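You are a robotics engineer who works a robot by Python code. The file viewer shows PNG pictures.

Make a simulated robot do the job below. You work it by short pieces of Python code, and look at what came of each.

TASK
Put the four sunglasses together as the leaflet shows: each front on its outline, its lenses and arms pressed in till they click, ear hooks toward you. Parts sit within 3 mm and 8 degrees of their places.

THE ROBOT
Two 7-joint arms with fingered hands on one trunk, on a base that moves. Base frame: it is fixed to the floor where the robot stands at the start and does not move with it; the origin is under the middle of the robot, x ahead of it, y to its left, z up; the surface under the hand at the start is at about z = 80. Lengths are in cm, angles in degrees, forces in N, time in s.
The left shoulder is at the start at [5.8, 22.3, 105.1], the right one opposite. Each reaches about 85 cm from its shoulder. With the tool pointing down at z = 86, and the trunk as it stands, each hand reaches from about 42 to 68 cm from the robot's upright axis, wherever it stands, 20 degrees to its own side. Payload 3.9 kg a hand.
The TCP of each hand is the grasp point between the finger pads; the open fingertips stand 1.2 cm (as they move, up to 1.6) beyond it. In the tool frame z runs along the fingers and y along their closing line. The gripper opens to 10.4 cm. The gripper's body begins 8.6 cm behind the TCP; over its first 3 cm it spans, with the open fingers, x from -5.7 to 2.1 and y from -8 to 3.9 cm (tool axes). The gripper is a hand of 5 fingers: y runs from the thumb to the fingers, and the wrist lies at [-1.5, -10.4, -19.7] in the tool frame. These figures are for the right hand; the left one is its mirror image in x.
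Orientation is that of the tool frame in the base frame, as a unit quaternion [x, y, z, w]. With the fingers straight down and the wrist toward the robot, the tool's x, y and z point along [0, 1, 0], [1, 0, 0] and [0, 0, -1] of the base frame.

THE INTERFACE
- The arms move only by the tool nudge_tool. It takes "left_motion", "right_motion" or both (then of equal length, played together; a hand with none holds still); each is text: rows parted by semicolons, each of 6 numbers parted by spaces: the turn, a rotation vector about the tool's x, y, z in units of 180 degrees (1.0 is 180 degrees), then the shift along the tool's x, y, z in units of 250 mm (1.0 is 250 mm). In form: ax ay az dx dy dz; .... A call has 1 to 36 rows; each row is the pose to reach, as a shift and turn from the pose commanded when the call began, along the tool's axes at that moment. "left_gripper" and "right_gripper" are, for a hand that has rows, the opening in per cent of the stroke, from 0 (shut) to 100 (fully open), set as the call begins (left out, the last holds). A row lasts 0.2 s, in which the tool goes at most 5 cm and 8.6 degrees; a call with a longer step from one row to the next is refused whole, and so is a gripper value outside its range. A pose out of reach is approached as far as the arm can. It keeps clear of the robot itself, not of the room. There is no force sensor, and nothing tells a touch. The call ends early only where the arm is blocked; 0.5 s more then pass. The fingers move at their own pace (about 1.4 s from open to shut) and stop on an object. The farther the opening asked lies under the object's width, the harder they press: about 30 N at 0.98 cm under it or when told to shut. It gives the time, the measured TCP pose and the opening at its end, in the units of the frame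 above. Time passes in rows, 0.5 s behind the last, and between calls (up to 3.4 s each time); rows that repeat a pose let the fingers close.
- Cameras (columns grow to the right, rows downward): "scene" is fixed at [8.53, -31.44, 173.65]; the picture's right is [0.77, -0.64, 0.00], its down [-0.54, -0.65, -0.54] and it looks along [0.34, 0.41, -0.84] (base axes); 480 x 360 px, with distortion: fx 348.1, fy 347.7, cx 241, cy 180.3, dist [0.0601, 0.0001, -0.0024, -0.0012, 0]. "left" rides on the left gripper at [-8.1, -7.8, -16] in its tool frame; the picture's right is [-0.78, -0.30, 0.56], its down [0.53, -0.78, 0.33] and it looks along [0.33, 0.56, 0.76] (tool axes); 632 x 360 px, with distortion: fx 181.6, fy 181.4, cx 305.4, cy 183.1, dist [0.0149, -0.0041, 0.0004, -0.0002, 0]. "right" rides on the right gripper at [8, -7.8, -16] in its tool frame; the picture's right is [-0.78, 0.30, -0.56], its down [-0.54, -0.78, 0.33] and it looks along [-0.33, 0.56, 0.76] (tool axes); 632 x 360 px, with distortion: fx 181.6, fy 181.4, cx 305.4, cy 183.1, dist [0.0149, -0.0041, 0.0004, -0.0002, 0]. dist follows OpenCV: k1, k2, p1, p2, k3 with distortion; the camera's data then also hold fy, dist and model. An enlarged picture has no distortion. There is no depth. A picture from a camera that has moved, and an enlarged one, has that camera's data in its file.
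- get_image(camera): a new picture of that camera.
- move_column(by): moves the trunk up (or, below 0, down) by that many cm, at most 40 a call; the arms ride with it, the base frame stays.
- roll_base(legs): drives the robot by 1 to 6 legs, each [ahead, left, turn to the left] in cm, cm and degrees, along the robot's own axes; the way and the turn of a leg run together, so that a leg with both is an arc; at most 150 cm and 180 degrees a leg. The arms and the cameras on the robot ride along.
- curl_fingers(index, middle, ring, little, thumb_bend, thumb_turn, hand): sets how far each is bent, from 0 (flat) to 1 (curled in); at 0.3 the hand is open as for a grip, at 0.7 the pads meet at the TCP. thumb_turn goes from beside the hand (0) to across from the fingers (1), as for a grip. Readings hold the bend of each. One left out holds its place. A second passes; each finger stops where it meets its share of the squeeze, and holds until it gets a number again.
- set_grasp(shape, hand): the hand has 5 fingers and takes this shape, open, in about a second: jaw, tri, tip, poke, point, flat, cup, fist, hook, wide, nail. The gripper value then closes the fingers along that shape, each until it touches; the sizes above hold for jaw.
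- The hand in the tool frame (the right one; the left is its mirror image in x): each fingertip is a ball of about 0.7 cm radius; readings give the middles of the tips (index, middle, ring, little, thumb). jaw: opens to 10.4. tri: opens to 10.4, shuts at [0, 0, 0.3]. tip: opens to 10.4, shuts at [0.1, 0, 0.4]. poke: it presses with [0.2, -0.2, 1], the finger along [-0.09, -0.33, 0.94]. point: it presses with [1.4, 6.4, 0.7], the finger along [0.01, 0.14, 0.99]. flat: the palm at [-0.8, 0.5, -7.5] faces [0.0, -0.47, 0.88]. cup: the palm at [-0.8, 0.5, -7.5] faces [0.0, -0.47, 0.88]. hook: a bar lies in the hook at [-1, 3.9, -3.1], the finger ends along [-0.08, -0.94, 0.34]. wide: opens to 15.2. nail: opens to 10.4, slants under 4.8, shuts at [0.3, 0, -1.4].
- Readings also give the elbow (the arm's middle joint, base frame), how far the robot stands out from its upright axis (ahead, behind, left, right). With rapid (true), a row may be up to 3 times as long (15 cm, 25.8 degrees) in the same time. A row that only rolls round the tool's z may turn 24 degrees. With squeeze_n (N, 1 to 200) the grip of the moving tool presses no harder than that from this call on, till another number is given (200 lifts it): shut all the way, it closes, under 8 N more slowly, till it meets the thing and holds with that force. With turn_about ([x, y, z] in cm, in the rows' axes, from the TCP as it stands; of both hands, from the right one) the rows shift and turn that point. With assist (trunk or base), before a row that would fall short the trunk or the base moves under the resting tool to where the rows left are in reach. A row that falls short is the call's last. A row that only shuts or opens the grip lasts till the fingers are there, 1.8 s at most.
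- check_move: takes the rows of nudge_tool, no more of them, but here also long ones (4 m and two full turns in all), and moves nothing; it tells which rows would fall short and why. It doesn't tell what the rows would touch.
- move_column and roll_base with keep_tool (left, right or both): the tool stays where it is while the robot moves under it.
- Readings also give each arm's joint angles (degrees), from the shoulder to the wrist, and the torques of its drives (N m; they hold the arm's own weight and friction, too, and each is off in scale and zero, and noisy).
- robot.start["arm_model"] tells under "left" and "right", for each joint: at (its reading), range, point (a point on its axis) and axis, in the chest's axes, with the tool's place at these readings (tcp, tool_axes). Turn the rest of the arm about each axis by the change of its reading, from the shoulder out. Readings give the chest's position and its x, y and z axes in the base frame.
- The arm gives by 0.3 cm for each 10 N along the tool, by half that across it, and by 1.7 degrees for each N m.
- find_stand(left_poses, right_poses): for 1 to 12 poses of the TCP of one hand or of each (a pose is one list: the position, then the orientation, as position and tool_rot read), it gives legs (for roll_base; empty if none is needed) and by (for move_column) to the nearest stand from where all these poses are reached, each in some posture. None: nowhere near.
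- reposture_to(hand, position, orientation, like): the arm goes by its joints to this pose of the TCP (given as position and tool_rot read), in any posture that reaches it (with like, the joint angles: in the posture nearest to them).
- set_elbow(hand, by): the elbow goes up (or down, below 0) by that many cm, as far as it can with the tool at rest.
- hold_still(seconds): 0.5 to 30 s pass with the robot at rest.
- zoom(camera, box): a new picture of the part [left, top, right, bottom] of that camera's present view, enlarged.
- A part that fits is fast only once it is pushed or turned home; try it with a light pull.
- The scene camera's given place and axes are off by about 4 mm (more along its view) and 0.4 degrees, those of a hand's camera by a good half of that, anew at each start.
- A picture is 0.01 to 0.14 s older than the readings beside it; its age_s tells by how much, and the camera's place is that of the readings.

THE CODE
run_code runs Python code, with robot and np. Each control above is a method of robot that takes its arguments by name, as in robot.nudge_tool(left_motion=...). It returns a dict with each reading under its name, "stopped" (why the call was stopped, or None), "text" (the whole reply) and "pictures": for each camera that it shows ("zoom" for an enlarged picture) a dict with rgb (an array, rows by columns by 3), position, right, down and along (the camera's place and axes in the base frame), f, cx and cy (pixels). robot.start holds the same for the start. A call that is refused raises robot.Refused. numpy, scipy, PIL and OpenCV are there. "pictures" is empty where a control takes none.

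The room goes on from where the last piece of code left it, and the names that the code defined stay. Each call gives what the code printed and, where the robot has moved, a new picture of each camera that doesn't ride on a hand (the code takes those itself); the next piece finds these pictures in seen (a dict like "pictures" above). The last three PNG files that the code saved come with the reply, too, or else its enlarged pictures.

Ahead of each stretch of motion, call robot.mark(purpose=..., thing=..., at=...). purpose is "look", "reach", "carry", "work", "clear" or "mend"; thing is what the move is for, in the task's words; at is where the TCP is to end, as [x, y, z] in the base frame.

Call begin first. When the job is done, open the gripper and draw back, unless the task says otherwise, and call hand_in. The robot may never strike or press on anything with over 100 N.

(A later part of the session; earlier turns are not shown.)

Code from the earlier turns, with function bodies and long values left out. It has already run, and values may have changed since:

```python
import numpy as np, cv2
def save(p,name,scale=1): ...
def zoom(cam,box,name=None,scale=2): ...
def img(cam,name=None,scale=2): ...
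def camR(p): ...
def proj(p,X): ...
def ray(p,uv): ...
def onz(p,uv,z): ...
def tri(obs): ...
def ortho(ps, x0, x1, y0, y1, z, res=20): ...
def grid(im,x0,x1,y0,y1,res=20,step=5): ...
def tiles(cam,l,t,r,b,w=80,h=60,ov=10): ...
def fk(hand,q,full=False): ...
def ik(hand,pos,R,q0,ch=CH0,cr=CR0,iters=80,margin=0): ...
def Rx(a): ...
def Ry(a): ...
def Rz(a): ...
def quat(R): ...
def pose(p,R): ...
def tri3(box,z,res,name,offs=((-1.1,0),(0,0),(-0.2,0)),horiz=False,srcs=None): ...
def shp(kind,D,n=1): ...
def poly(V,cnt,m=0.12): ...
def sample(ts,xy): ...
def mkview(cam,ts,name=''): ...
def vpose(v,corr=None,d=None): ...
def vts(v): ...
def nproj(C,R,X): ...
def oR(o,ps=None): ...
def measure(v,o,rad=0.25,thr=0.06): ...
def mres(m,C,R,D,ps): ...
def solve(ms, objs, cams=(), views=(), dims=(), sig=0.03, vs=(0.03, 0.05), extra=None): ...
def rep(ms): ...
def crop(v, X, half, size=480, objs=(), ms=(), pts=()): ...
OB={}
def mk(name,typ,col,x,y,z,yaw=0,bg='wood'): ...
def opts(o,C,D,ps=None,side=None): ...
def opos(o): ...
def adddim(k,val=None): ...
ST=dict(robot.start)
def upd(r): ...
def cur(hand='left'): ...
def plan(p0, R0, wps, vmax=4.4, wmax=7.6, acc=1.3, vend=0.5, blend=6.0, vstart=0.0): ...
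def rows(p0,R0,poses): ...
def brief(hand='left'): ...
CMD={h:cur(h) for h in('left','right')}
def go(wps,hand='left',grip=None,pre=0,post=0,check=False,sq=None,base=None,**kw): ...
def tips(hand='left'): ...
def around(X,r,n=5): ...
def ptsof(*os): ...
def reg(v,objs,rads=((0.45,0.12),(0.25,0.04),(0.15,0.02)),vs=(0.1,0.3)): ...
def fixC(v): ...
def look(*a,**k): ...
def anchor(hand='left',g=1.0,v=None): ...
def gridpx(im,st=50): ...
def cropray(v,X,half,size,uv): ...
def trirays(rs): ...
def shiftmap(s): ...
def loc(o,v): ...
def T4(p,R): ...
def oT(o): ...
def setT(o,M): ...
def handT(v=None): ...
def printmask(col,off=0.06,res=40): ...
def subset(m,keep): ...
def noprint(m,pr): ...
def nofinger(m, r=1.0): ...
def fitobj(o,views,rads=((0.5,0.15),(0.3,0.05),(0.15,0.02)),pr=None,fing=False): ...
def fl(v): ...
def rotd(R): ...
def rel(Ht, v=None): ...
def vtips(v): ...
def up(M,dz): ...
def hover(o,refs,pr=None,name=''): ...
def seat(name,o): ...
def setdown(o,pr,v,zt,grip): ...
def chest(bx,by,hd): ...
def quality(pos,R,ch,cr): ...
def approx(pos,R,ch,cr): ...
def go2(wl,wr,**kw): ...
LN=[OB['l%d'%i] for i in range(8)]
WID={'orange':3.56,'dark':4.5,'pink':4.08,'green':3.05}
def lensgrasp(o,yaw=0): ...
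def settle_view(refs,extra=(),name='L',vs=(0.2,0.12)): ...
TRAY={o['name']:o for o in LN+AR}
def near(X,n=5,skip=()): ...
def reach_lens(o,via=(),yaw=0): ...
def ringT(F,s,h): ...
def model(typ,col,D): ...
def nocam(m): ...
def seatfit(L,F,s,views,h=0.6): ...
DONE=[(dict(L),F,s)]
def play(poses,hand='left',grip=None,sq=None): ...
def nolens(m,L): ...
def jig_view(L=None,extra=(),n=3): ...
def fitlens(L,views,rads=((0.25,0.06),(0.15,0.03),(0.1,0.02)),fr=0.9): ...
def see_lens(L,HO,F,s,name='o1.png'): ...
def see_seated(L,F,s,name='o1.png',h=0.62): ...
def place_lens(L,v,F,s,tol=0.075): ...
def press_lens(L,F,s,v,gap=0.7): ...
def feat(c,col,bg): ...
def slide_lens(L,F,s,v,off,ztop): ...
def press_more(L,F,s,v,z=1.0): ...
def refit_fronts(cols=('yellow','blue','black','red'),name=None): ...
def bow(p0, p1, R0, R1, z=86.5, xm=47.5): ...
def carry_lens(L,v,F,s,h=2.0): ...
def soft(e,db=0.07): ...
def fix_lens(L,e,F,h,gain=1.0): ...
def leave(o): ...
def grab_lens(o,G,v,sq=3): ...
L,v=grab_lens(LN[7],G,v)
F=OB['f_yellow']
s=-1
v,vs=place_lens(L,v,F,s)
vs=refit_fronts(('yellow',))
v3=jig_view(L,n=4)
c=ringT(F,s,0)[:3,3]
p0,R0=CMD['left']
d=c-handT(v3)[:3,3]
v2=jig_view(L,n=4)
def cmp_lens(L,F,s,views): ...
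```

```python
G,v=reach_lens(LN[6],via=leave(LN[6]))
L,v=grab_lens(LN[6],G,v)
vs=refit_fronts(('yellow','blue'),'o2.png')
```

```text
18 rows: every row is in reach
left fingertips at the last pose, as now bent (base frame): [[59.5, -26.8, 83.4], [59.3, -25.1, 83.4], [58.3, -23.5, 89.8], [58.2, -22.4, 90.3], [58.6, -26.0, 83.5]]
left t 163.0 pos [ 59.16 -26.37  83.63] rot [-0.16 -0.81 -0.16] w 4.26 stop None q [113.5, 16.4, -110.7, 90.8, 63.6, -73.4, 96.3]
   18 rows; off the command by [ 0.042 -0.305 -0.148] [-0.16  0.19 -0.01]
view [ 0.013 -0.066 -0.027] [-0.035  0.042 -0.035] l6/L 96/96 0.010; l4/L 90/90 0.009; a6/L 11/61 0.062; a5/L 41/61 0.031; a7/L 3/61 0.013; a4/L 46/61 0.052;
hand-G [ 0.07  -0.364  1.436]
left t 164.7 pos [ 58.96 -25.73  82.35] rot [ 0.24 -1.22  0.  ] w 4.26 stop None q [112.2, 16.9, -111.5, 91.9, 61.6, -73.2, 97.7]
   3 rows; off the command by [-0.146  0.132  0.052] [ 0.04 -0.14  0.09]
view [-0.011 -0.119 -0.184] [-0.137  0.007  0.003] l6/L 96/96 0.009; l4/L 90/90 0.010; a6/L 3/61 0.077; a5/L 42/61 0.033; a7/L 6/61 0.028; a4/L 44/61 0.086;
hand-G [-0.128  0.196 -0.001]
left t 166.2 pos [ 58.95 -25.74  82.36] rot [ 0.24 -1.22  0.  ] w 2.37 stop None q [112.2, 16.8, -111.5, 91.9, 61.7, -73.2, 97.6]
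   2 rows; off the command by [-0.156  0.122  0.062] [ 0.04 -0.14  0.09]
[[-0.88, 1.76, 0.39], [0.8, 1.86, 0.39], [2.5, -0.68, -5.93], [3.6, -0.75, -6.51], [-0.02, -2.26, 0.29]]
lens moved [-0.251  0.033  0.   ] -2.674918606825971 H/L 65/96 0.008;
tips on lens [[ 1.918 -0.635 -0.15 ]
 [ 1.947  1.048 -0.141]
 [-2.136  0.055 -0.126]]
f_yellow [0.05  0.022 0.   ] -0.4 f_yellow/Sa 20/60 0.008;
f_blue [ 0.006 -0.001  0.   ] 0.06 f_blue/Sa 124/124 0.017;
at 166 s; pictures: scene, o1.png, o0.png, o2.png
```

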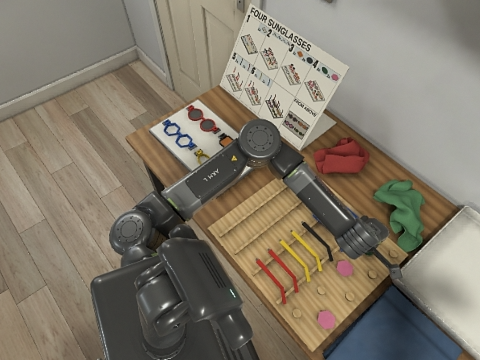

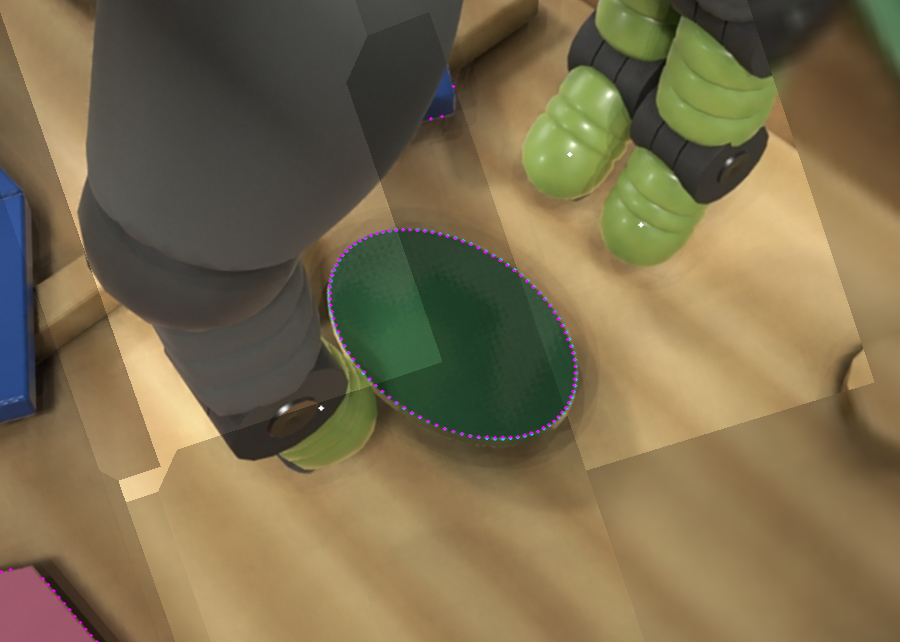

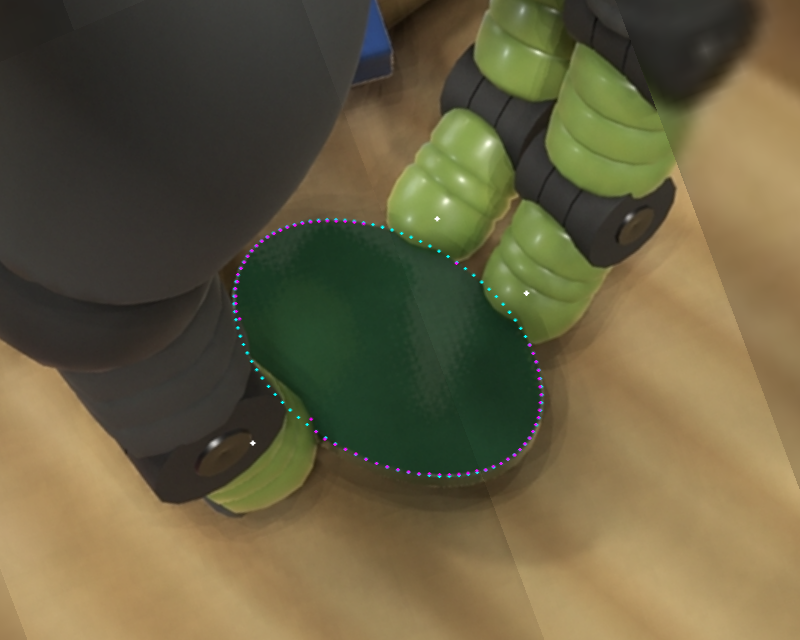

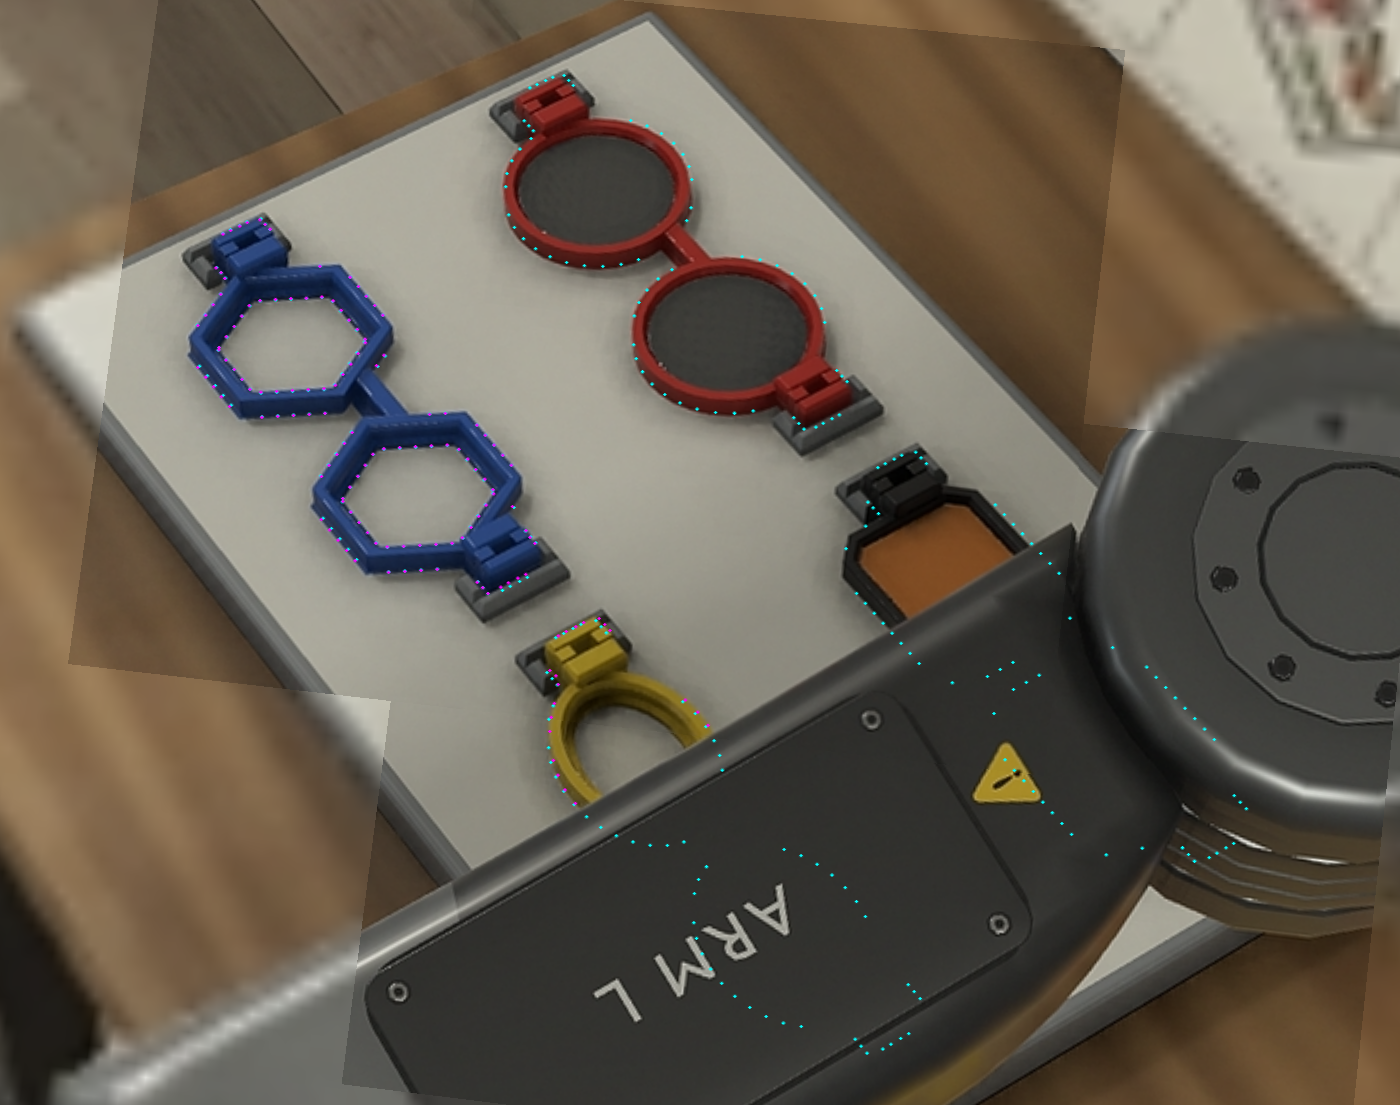

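```python
F=OB['f_yellow']; F['p'][:2]+=[0.045,0.02]; F['p'][5]-=0.35
del TRAY['l6']; s=1
def fix_lens(L,e,F,h,gain=1.0):
    d=oR(F)@np.r_[-soft(e[0,3]),-0.85*e[1,3],h-e[2,3]]; yaw=0 if L['col']=='dark' else -0.7*rotd(e[:3,:3])[2]
    p0,R0=CMD['left']; go([(p0+d,Rz(yaw)@R0,0.3)],vend=0.2)
v,vs=place_lens(L,v,F,s)
```

```text
20 rows: every row is in reach
left fingertips at the last pose, as now bent (base frame): [[44.2, 26.4, 83.7], [44.2, 28.1, 83.7], [41.3, 29.6, 90.0], [41.1, 30.7, 90.6], [40.0, 27.0, 83.7]]
left t 171.4 pos [42.37 27.32 84.16] rot [ 0.24 -1.22  4.94] w 2.38 stop None q [131.8, 127.4, -108.0, 130.2, 65.2, -73.2, 23.5]
   20 rows; off the command by [-0.02   0.313  0.082] [-0.04 -0.09 -0.13]
[[-0.88, 1.76, 0.39], [0.8, 1.86, 0.39], [2.46, -0.75, -6.13], [3.62, -0.69, -6.57], [-0.02, -2.26, 0.29]]
view [-0.017  0.09  -0.158] [-0.196 -0.018 -0.053] f_yellow/L 42/60 0.015; f_black/L 47/66 0.024; f_blue/L 36/124 0.027;
lens in ring frame [-0.096  0.318  2.008] [ 0.075 -0.027 -1.497] | predicted [-0.115  0.281  2.005] H/L 32/96 0.007; H/S 7/96 0.013;
left t 172.4 pos [42.39 26.91 83.7 ] rot [ 0.16 -1.14  5.84] w 2.38 stop None q [133.3, 127.6, -110.4, 130.8, 63.1, -73.5, 25.2]
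   3 rows; off the command by [-0.04   0.077  0.017] [-0.12  0.01 -0.24]
view [ 0.013  0.142 -0.16 ] [-0.203 -0.019 -0.109] f_yellow/L 38/60 0.015; f_black/L 45/66 0.033; f_blue/L 28/124 0.025;
lens in ring frame [-0.048 -0.027  1.553] [-0.03   0.032 -0.435] | predicted [-0.076 -0.078  1.546] H/L 34/96 0.009; H/S 5/96 0.016;
left t 173.9 pos [42.4  26.96 83.73] rot [ 0.16 -1.14  5.84] w 3.75 stop None q [133.2, 127.6, -110.3, 130.7, 63.2, -73.6, 25.1]
   1 rows; off the command by [-0.03   0.127  0.047] [-0.12  0.01 -0.24]
view [ 0.002  0.153 -0.146] [-0.229 -0.037 -0.008] f_yellow/L 45/60 0.019; f_black/L 45/66 0.033; f_blue/L 27/124 0.021;
seated lens [ 0.013 -0.012  0.585] [0.494 0.596 0.   ] H/L 57/96 0.005; H/S 24/96 0.019;
at 174 s; pictures: scene, o0.png, o1.png
```

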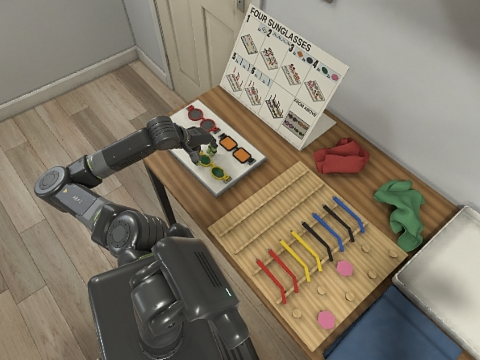

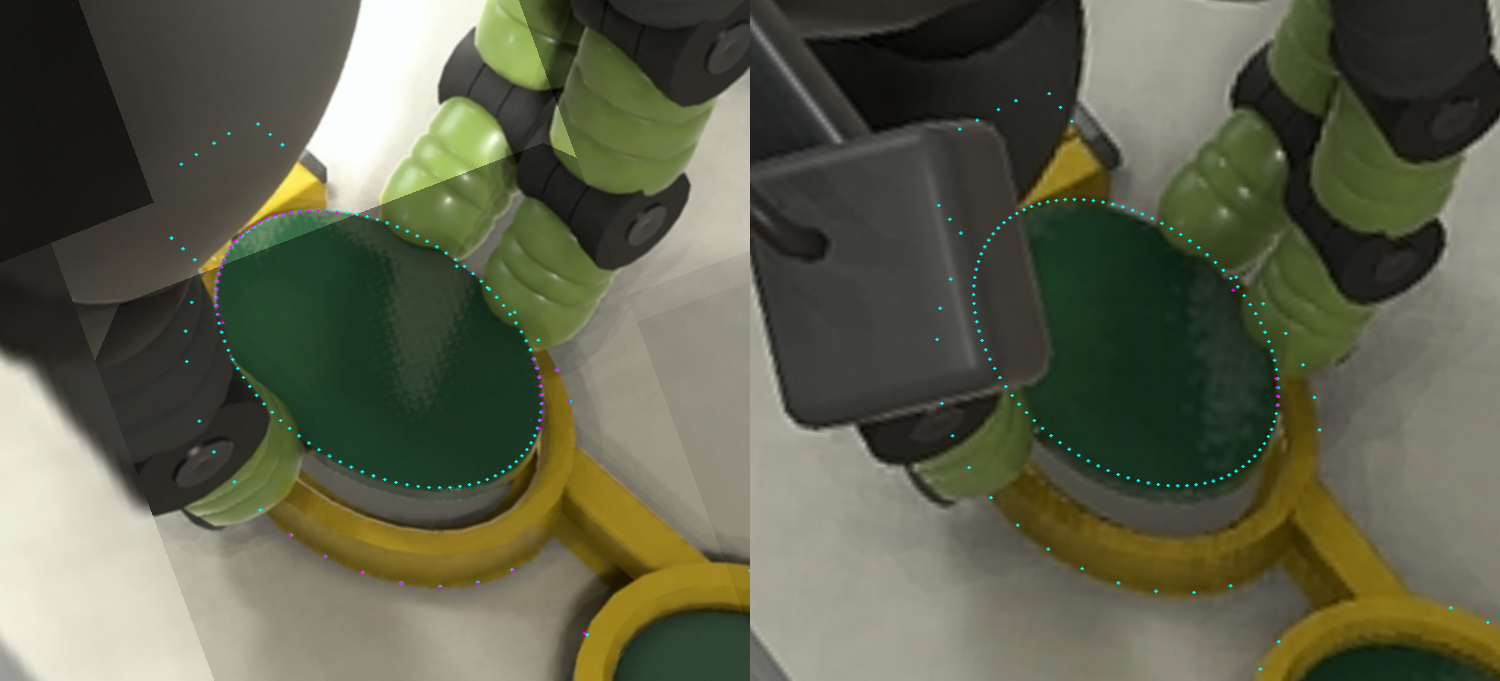

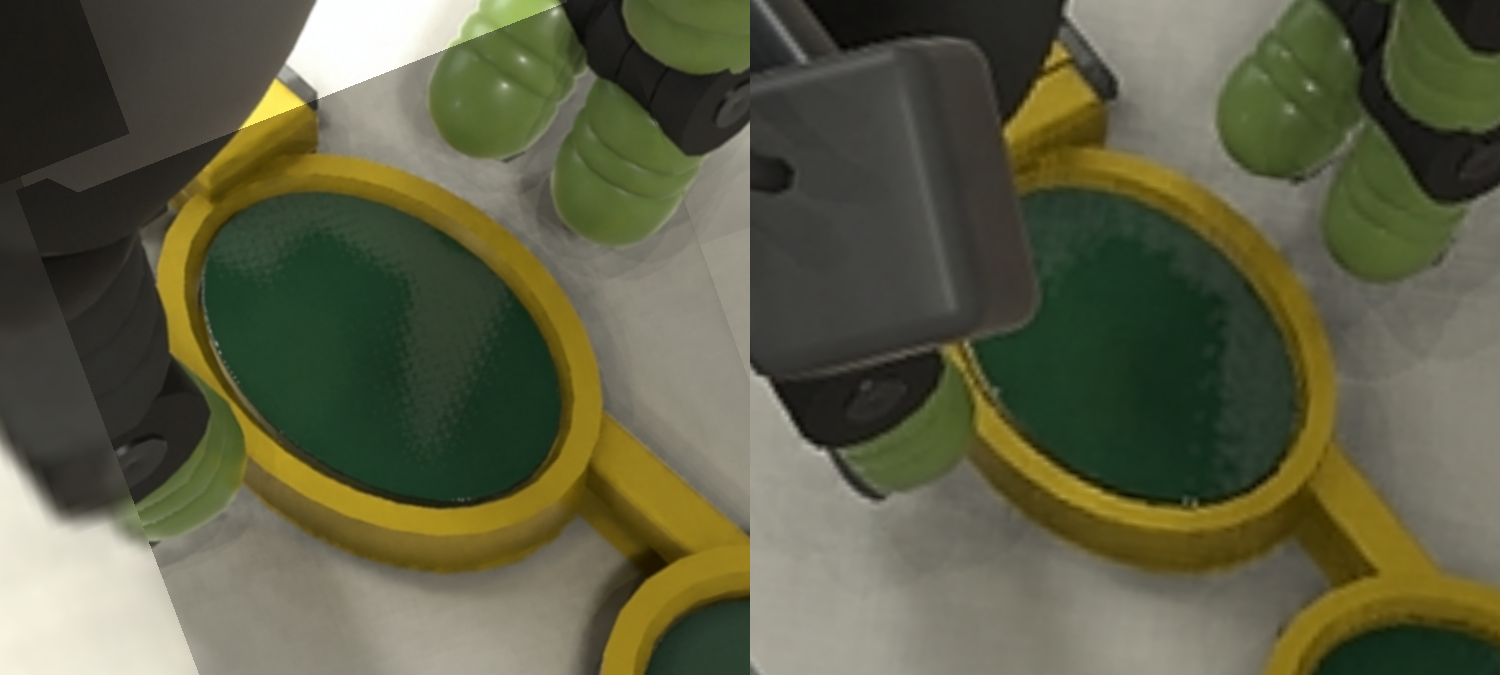

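```python
def press_lens(L,F,s,v,gap=0.7,wait=1):
    c=ringT(F,s,0)[:3,3]; d=c-handT(v)[:3,3]; p0,R0=CMD['left']; zb=p0[2]+d[2]
    robot.mark(purpose='work',thing=L['col']+' lens',at=fl(c+[0,0,1.65]))
    play([(np.r_[p0[:2]+d[:2]*k,zb+z],R0) for k,z in((0.3,2.1),(0.7,2.35),(1,2.45),(1,2.4))+((1,2.3),)*wait+((1,2.05),(1,1.7),(1,1.35),(1,1.0))],grip=gap)
    print(ST['left_fingertips']); v2=jig_view(L,n=4); print('hand over board',handT(v2)[:3,3]-c); cmp_lens(L,F,s,[v,v2]); return v2
v2=press_lens(L,F,s,v,gap=0.0,wait=2); DONE.append((dict(L),F,s,vs))
```

```text
left t 176.4 pos [42.23 26.76 83.5 ] rot [ 0.16 -1.3   6.  ] w 0.01 stop None q [132.4, 127.6, -110.7, 130.9, 62.6, -72.4, 25.6]
   10 rows; off the command by [-0.164  0.069  0.61 ] [-0.12 -0.15 -0.08] torques [-1.53, -7.65, 3.49, 0.05, 0.18, 0.07, -0.05]
[[-0.84, 0.41, 0.4], [0.94, 0.54, 0.28], [2.51, -0.61, -6.17], [3.63, -0.69, -6.55], [0.09, -0.46, 0.39]]
view [ 0.089  0.123 -0.162] [-0.21 -0.01 -0.13] f_yellow/L 41/60 0.018; f_black/L 50/66 0.025; f_blue/L 25/124 0.034;
hand over board [-0.05  -0.073  1.555]
at 176 s; pictures: scene, o2.png
```

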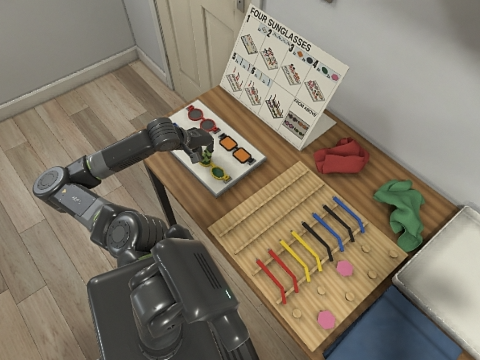

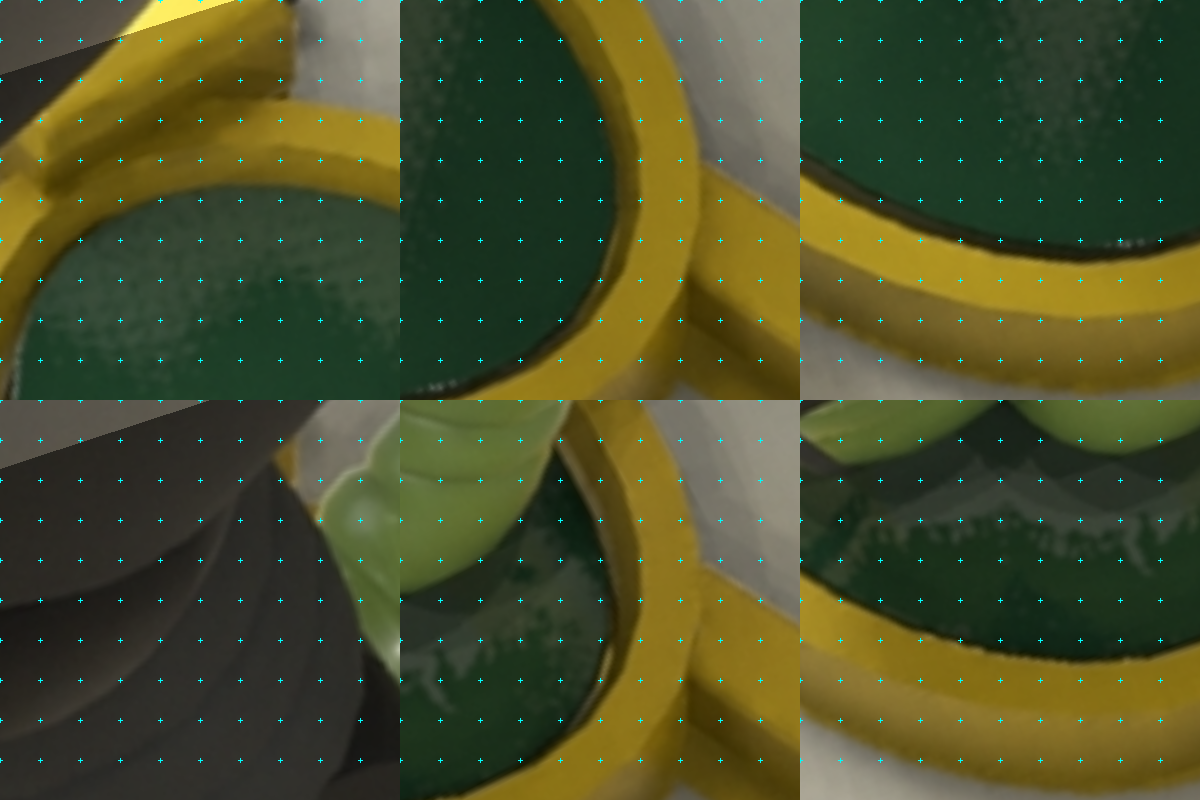

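```python
G,v=reach_lens(LN[4],via=leave(LN[4]))
L,v=grab_lens(LN[4],G,v)
```

```text
19 rows: every row is in reach
left fingertips at the last pose, as now bent (base frame): [[50.4, -26.8, 83.4], [50.6, -25.1, 83.5], [49.3, -23.5, 89.8], [49.2, -22.4, 90.3], [49.6, -25.9, 83.5]]
left t 181.5 pos [ 50.05 -25.95  83.67] rot [ 0.16 -0.65 -0.08] w 5.19 stop None q [116.3, 15.9, -110.7, 108.0, 63.5, -81.4, 111.3]
   19 rows; off the command by [-0.012  0.094 -0.108] [ 0.16  0.35 -0.04]
view [-0.072 -0.07  -0.033] [-0.056 -0.09  -0.142] l4/L 90/90 0.008; a4/L 8/61 0.072; a3/L 34/61 0.012; l1/L 41/90 0.007; a5/L 9/61 0.017; a2/L 44/61 0.006;
hand-G [-0.075 -0.002  1.451]
left t 182.7 pos [ 50.   -26.02  82.31] rot [-0.16 -1.13 -0.08] w 5.19 stop None q [114.7, 15.5, -111.6, 108.0, 61.3, -81.0, 112.7]
   3 rows; off the command by [-0.085 -0.005  0.016] [-0.12  0.16 -0.21]
view [ 0.001 -0.093 -0.102] [-0.039 -0.058 -0.126] l4/L 90/90 0.006; a3/L 33/61 0.018; l1/L 33/90 0.003; a5/L 6/61 0.025; a2/L 38/61 0.009;
hand-G [-0.054 -0.084  0.026]
left t 184.3 pos [ 50.02 -26.01  82.32] rot [-0.16 -1.13 -0.08] w 3.78 stop None q [114.7, 15.5, -111.6, 108.0, 61.3, -81.0, 112.7]
   2 rows; off the command by [-0.065  0.005  0.026] [-0.12  0.16 -0.21]
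[[-0.88, 2.58, 0.42], [0.91, 2.52, 0.4], [2.49, -0.75, -5.94], [3.59, -0.72, -6.58], [0.04, -2.69, 0.32]]
lens moved [-0.145 -0.03   0.   ] -0.3869276623099344 H/L 65/90 0.008;
tips on lens [[ 2.68  -0.928 -0.14 ]
 [ 2.615  0.862 -0.126]
 [-2.593 -0.021 -0.128]]
at 184 s; pictures: scene, o1.png, o0.png
```

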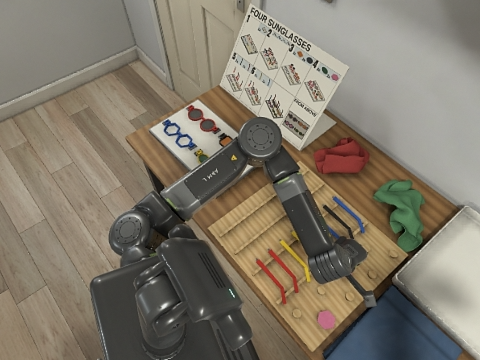

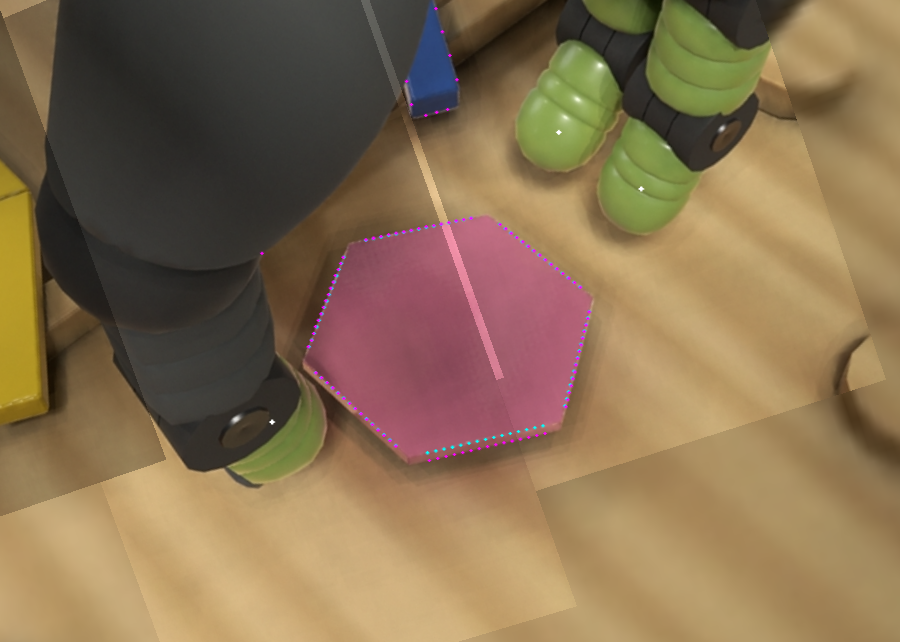

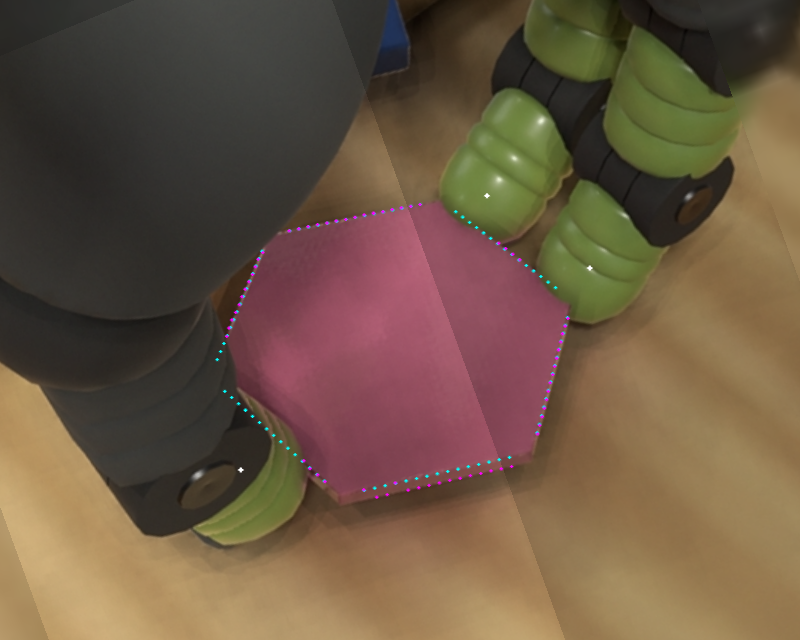

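```python
_feat1=feat
def feat(c,col,bg):
    if col=='pink' and bg=='white':
        c=c.astype(np.float32); return np.clip((c[...,0]-c[...,1])/(c.sum(-1)+25),0,1)*1.5
    return _feat1(c,col,bg)
del TRAY['l4']; F=OB['f_blue']; s=-1
v,vs=place_lens(L,v,F,s)
```

```text
22 rows: every row is in reach
left fingertips at the last pose, as now bent (base frame): [[44.4, 37.0, 83.7], [44.3, 38.8, 83.7], [40.9, 40.2, 90.0], [40.7, 41.3, 90.6], [39.1, 37.6, 83.7]]
left t 189.9 pos [41.95 37.7  84.05] rot [ 0.   -1.13  2.75] w 3.73 stop None q [135.3, 129.9, -103.9, 111.2, 74.7, -73.1, -1.7]
   22 rows; off the command by [ 0.034  0.019 -0.047] [ 0.12 -0.2  -0.06]
[[-0.88, 2.58, 0.42], [0.91, 2.52, 0.4], [2.53, -0.58, -6.02], [3.59, -0.72, -6.58], [0.04, -2.69, 0.32]]
view [-0.014  0.182 -0.029] [-0.255 -0.028 -0.177] f_yellow/L 60/60 0.019; f_blue/L 35/124 0.019; f_black/L 61/66 0.029; f_red/L 21/67 0.024;
lens in ring frame [-0.07   0.047  1.981] [-0.217 -0.327  0.274] | predicted [-0.05   0.069  2.003] H/L 46/90 0.013; H/S 35/90 0.027;
left t 190.6 pos [41.79 37.67 83.68] rot [ 0.32 -1.13  2.59] w 3.73 stop None q [135.3, 130.2, -104.4, 111.2, 74.5, -72.5, -1.8]
   2 rows; off the command by [-0.162  0.022 -0.003] [ 0.41 -0.14 -0.01]
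view [0.151 0.204 0.014] [-0.202 -0.119 -0.062] f_yellow/L 60/60 0.016; f_blue/L 28/124 0.012; f_black/L 60/66 0.028; f_red/L 18/67 0.029;
lens in ring frame [-0.075  0.022  1.63 ] [-0.21  -0.306 -0.219] | predicted [-0.071  0.04   1.652] H/L 44/90 0.011; H/S 31/90 0.018;
left t 192.2 pos [41.79 37.67 83.68] rot [ 0.08 -1.05  2.75] w 5.04 stop None q [135.3, 130.2, -104.4, 111.2, 74.5, -72.5, -1.8]
   1 rows; off the command by [-0.162  0.022 -0.003] [ 0.16 -0.06  0.15]
view [0.139 0.202 0.006] [-0.188 -0.103 -0.042] f_yellow/L 60/60 0.012; f_blue/L 35/124 0.018; f_black/L 61/66 0.030; f_red/L 20/67 0.023;
seated lens [-0.001 -0.014  0.652] [-0.278  0.524  0.   ] H/L 60/90 0.018; H/S 45/90 0.019;
at 192 s; pictures: scene, o0.png, o1.png
```

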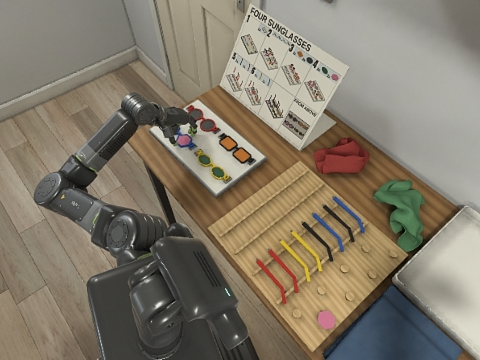

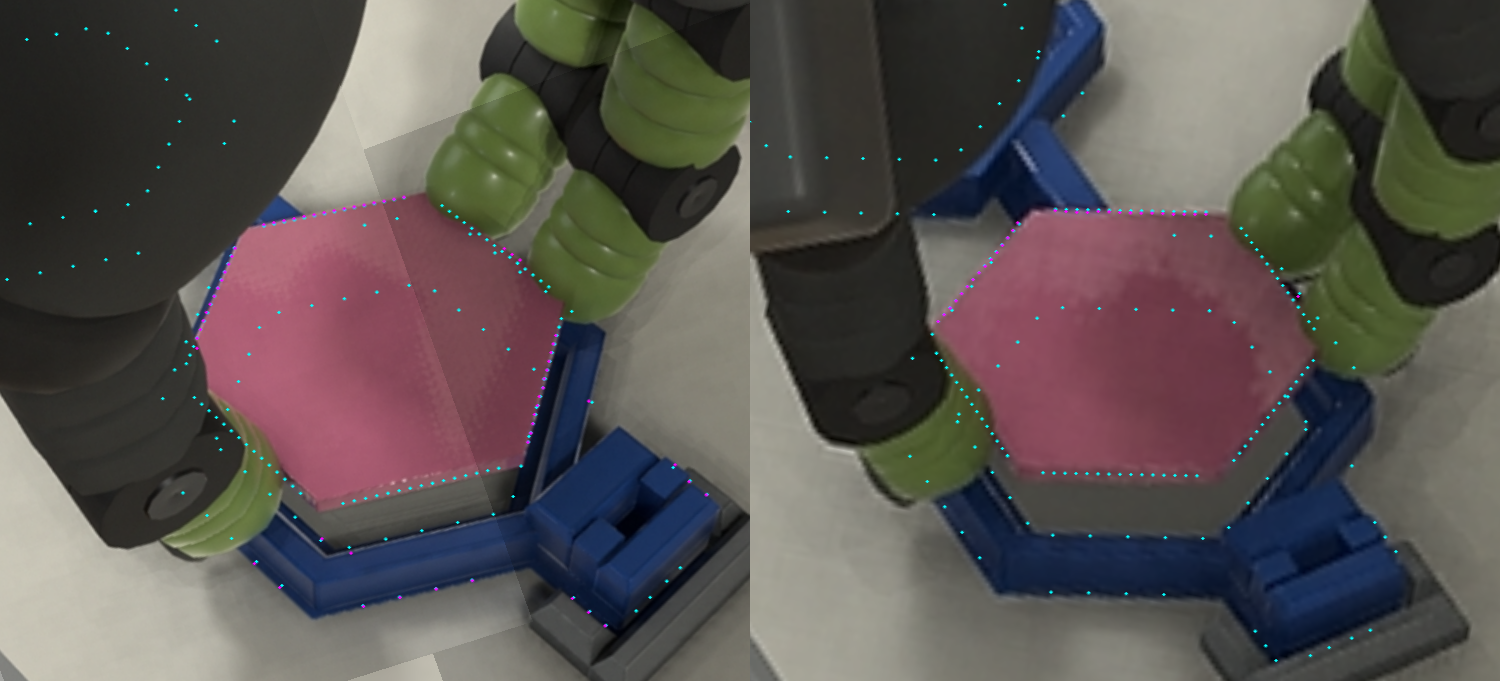

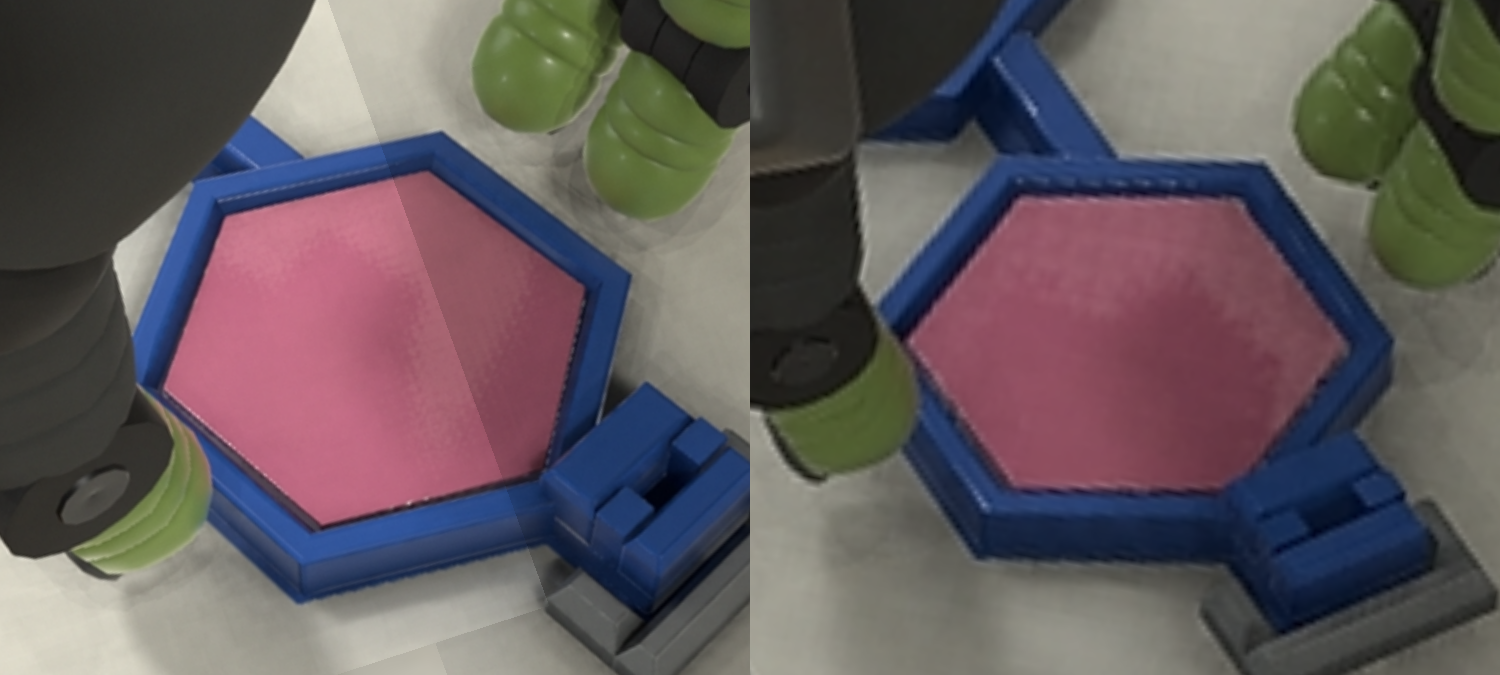

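```python
OB['f_blue']['typ']='front2'
Yf=OB['f_yellow']
save(np.vstack([np.hstack([crop(a,loc(Yf,[0,s_*3.36,0.6]),(3.2,2.5),700) for s_ in(1,-1)]) for a in(v,look('scene',ptsof(Yf),'S'))]),'o1.png')
v2=press_lens(L,F,s,v,gap=0.7,wait=1); DONE.append((dict(L),F,s,vs))
```

```text
left t 194.5 pos [41.81 37.61 83.47] rot [-0.16 -0.97  2.75] w 0.77 stop None q [134.8, 130.1, -103.8, 111.0, 75.3, -72.3, -2.0]
   9 rows; off the command by [-0.138 -0.048  0.668] [-0.09  0.02  0.15] torques [-1.93, -8.73, 3.77, 0.65, 0.21, 0.11, -0.03]
[[-0.96, 1.09, 0.38], [0.81, 0.98, 0.39], [2.48, -0.69, -5.46], [3.6, -0.81, -6.19], [0.04, -1.06, 0.29]]
view [ 0.051  0.223 -0.062] [-0.209 -0.101 -0.144] f_yellow/L 60/60 0.017; f_blue/L 33/64 0.010; f_black/L 61/66 0.029; f_red/L 21/67 0.023;
hand over board [-0.055 -0.046  1.608]
at 195 s; pictures: scene, o1.png, o2.png
```

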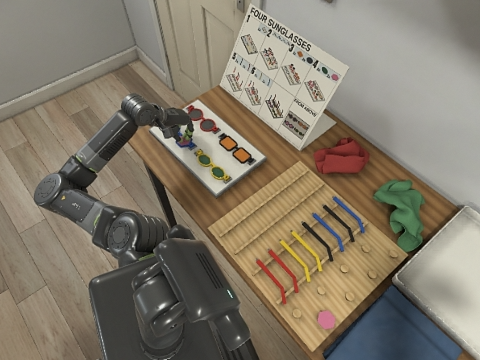

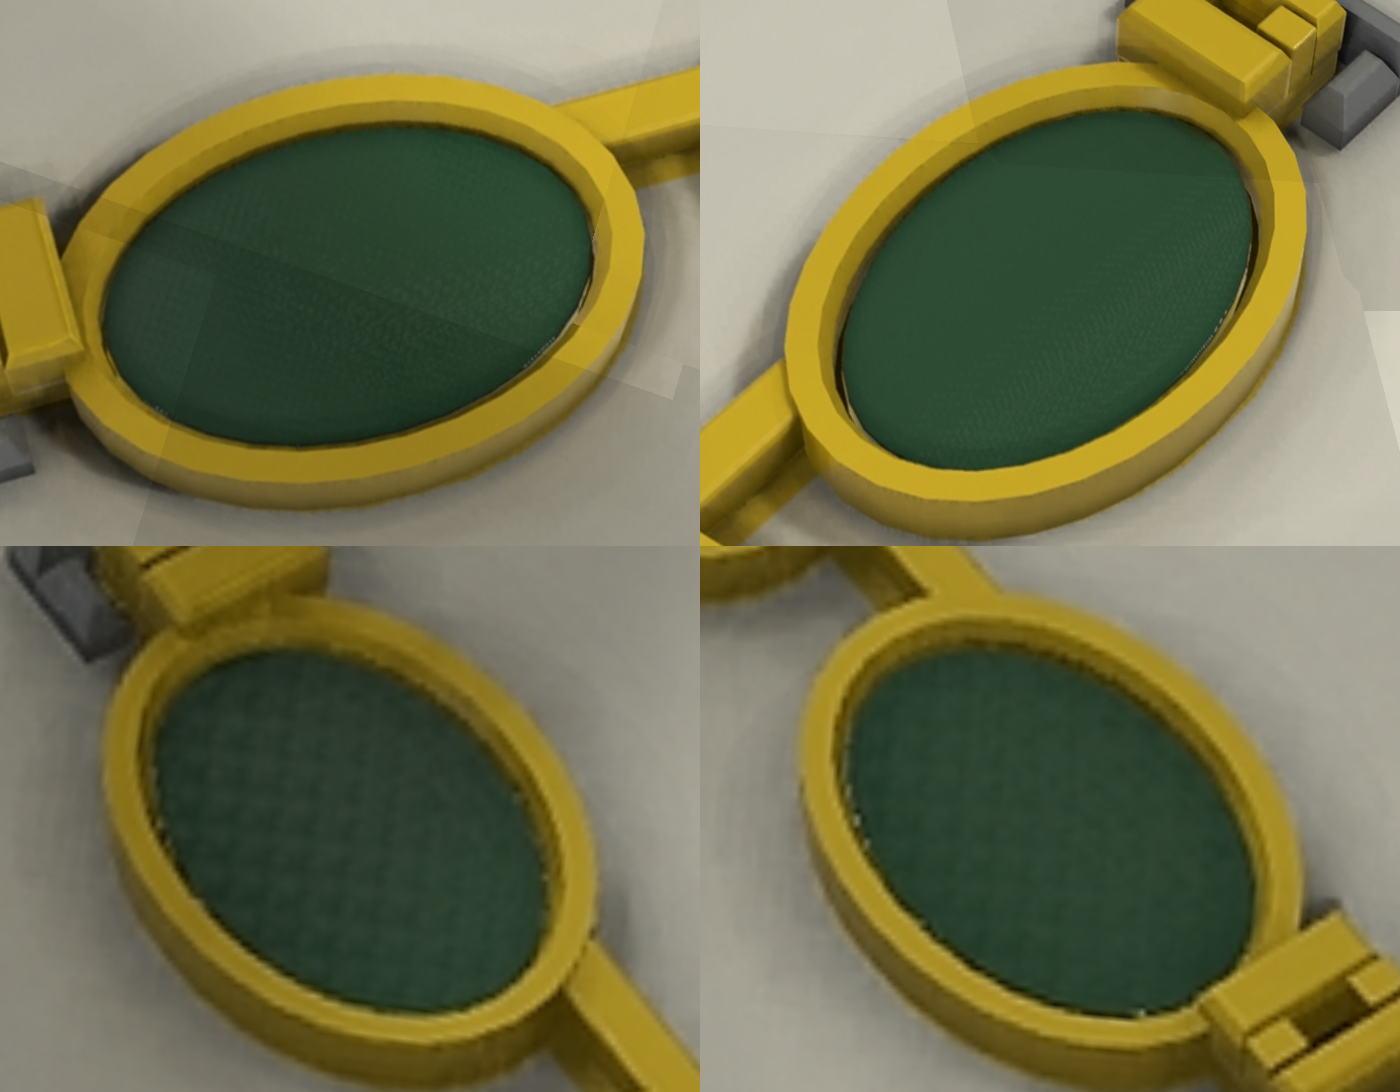

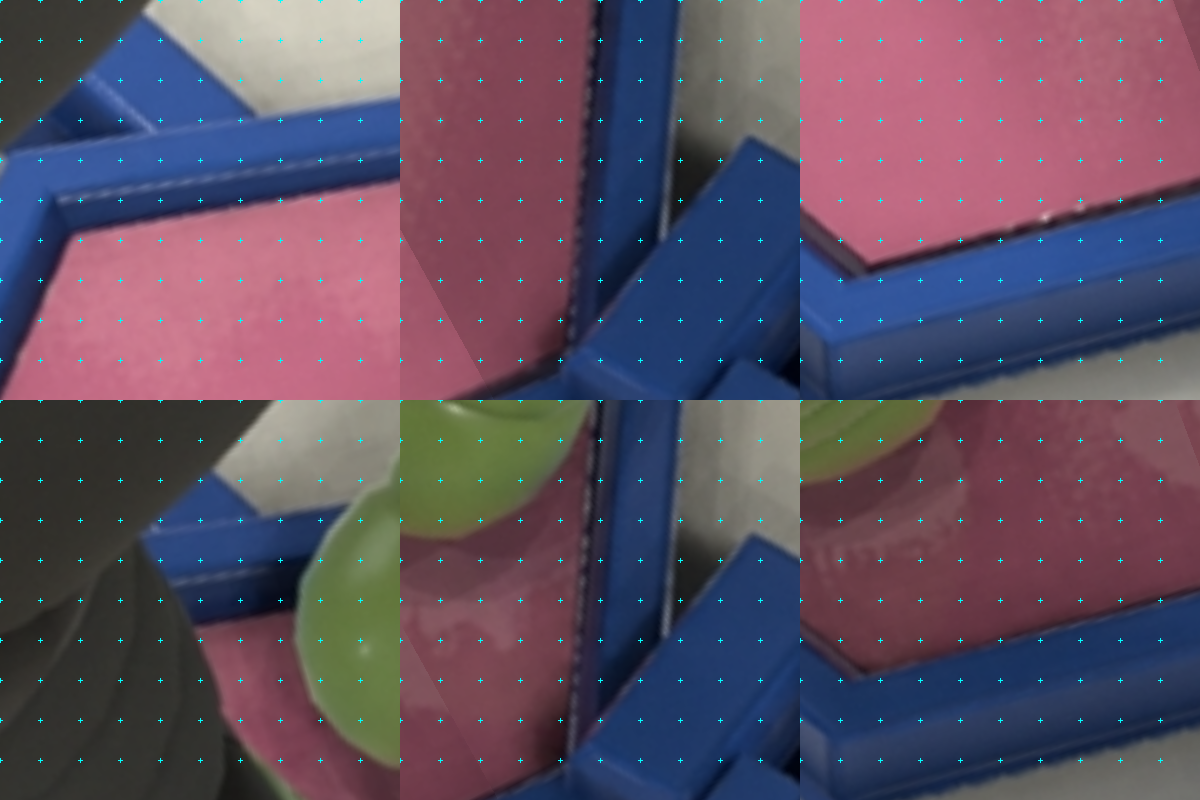

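```python
VG_left=v
G,v=reach_lens(LN[1],via=leave(LN[1]))
L,v=grab_lens(LN[1],G,v)
vs=refit_fronts(('blue','red'))
```

```text
23 rows: every row is in reach
left fingertips at the last pose, as now bent (base frame): [[37.5, -32.6, 83.5], [37.4, -30.9, 83.4], [35.6, -29.2, 89.3], [35.5, -28.1, 90.0], [35.3, -31.6, 83.5]]
left t 199.7 pos [ 36.47 -31.9   83.87] rot [ 0.08 -1.22  0.  ] w 5.36 stop None q [113.8, -1.9, -102.6, 113.7, 68.2, -97.1, 130.1]
   23 rows; off the command by [-0.025 -0.164  0.092] [ 0.08 -0.22  0.07]
view [-0.019 -0.047 -0.102] [ 0.001 -0.024 -0.075] l1/L 90/90 0.006; a1/L 14/61 0.034; a0/L 40/61 0.050;
hand-G [-0.045 -0.213  1.588]
left t 201.3 pos [ 36.46 -31.67  82.28] rot [ 0.08 -1.22  0.  ] w 5.36 stop None q [110.0, -1.6, -103.7, 114.0, 64.7, -97.8, 130.6]
   3 rows; off the command by [-0.043 -0.028  0.063] [ 0.13 -0.25  0.05]
view [-0.136  0.049 -0.147] [-0.113 -0.058 -0.139] l1/L 90/90 0.005; a1/L 11/61 0.032; a0/L 19/61 0.089; a5/L 11/61 0.012; a6/L 57/61 0.011;
hand-G [-0.141  0.089 -0.043]
left t 202.9 pos [ 36.46 -31.68  82.3 ] rot [ 0.08 -1.05  0.  ] w 3.58 stop None q [110.1, -1.6, -103.7, 113.9, 64.7, -97.8, 130.6]
   2 rows; off the command by [-0.043 -0.038  0.083] [ 0.13 -0.09  0.05]
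[[-0.83, 2.44, 0.43], [0.95, 2.42, 0.36], [2.48, -0.63, -6.0], [3.66, -0.71, -6.56], [-0.04, -2.78, 0.32]]
lens moved [-0.343 -0.014  0.   ] 0.4964446595904634 H/L 64/90 0.007;
tips on lens [[ 2.641 -0.755 -0.214]
 [ 2.64   1.025 -0.142]
 [-2.571  0.094 -0.21 ]]
f_blue [-0.098 -0.001  0.   ] -0.03 f_blue/Sa 64/64 0.029;
f_red [-0.078 -0.055  0.   ] 0.31 f_red/Sa 66/67 0.016;
at 203 s; pictures: scene, o1.png, o0.png
```

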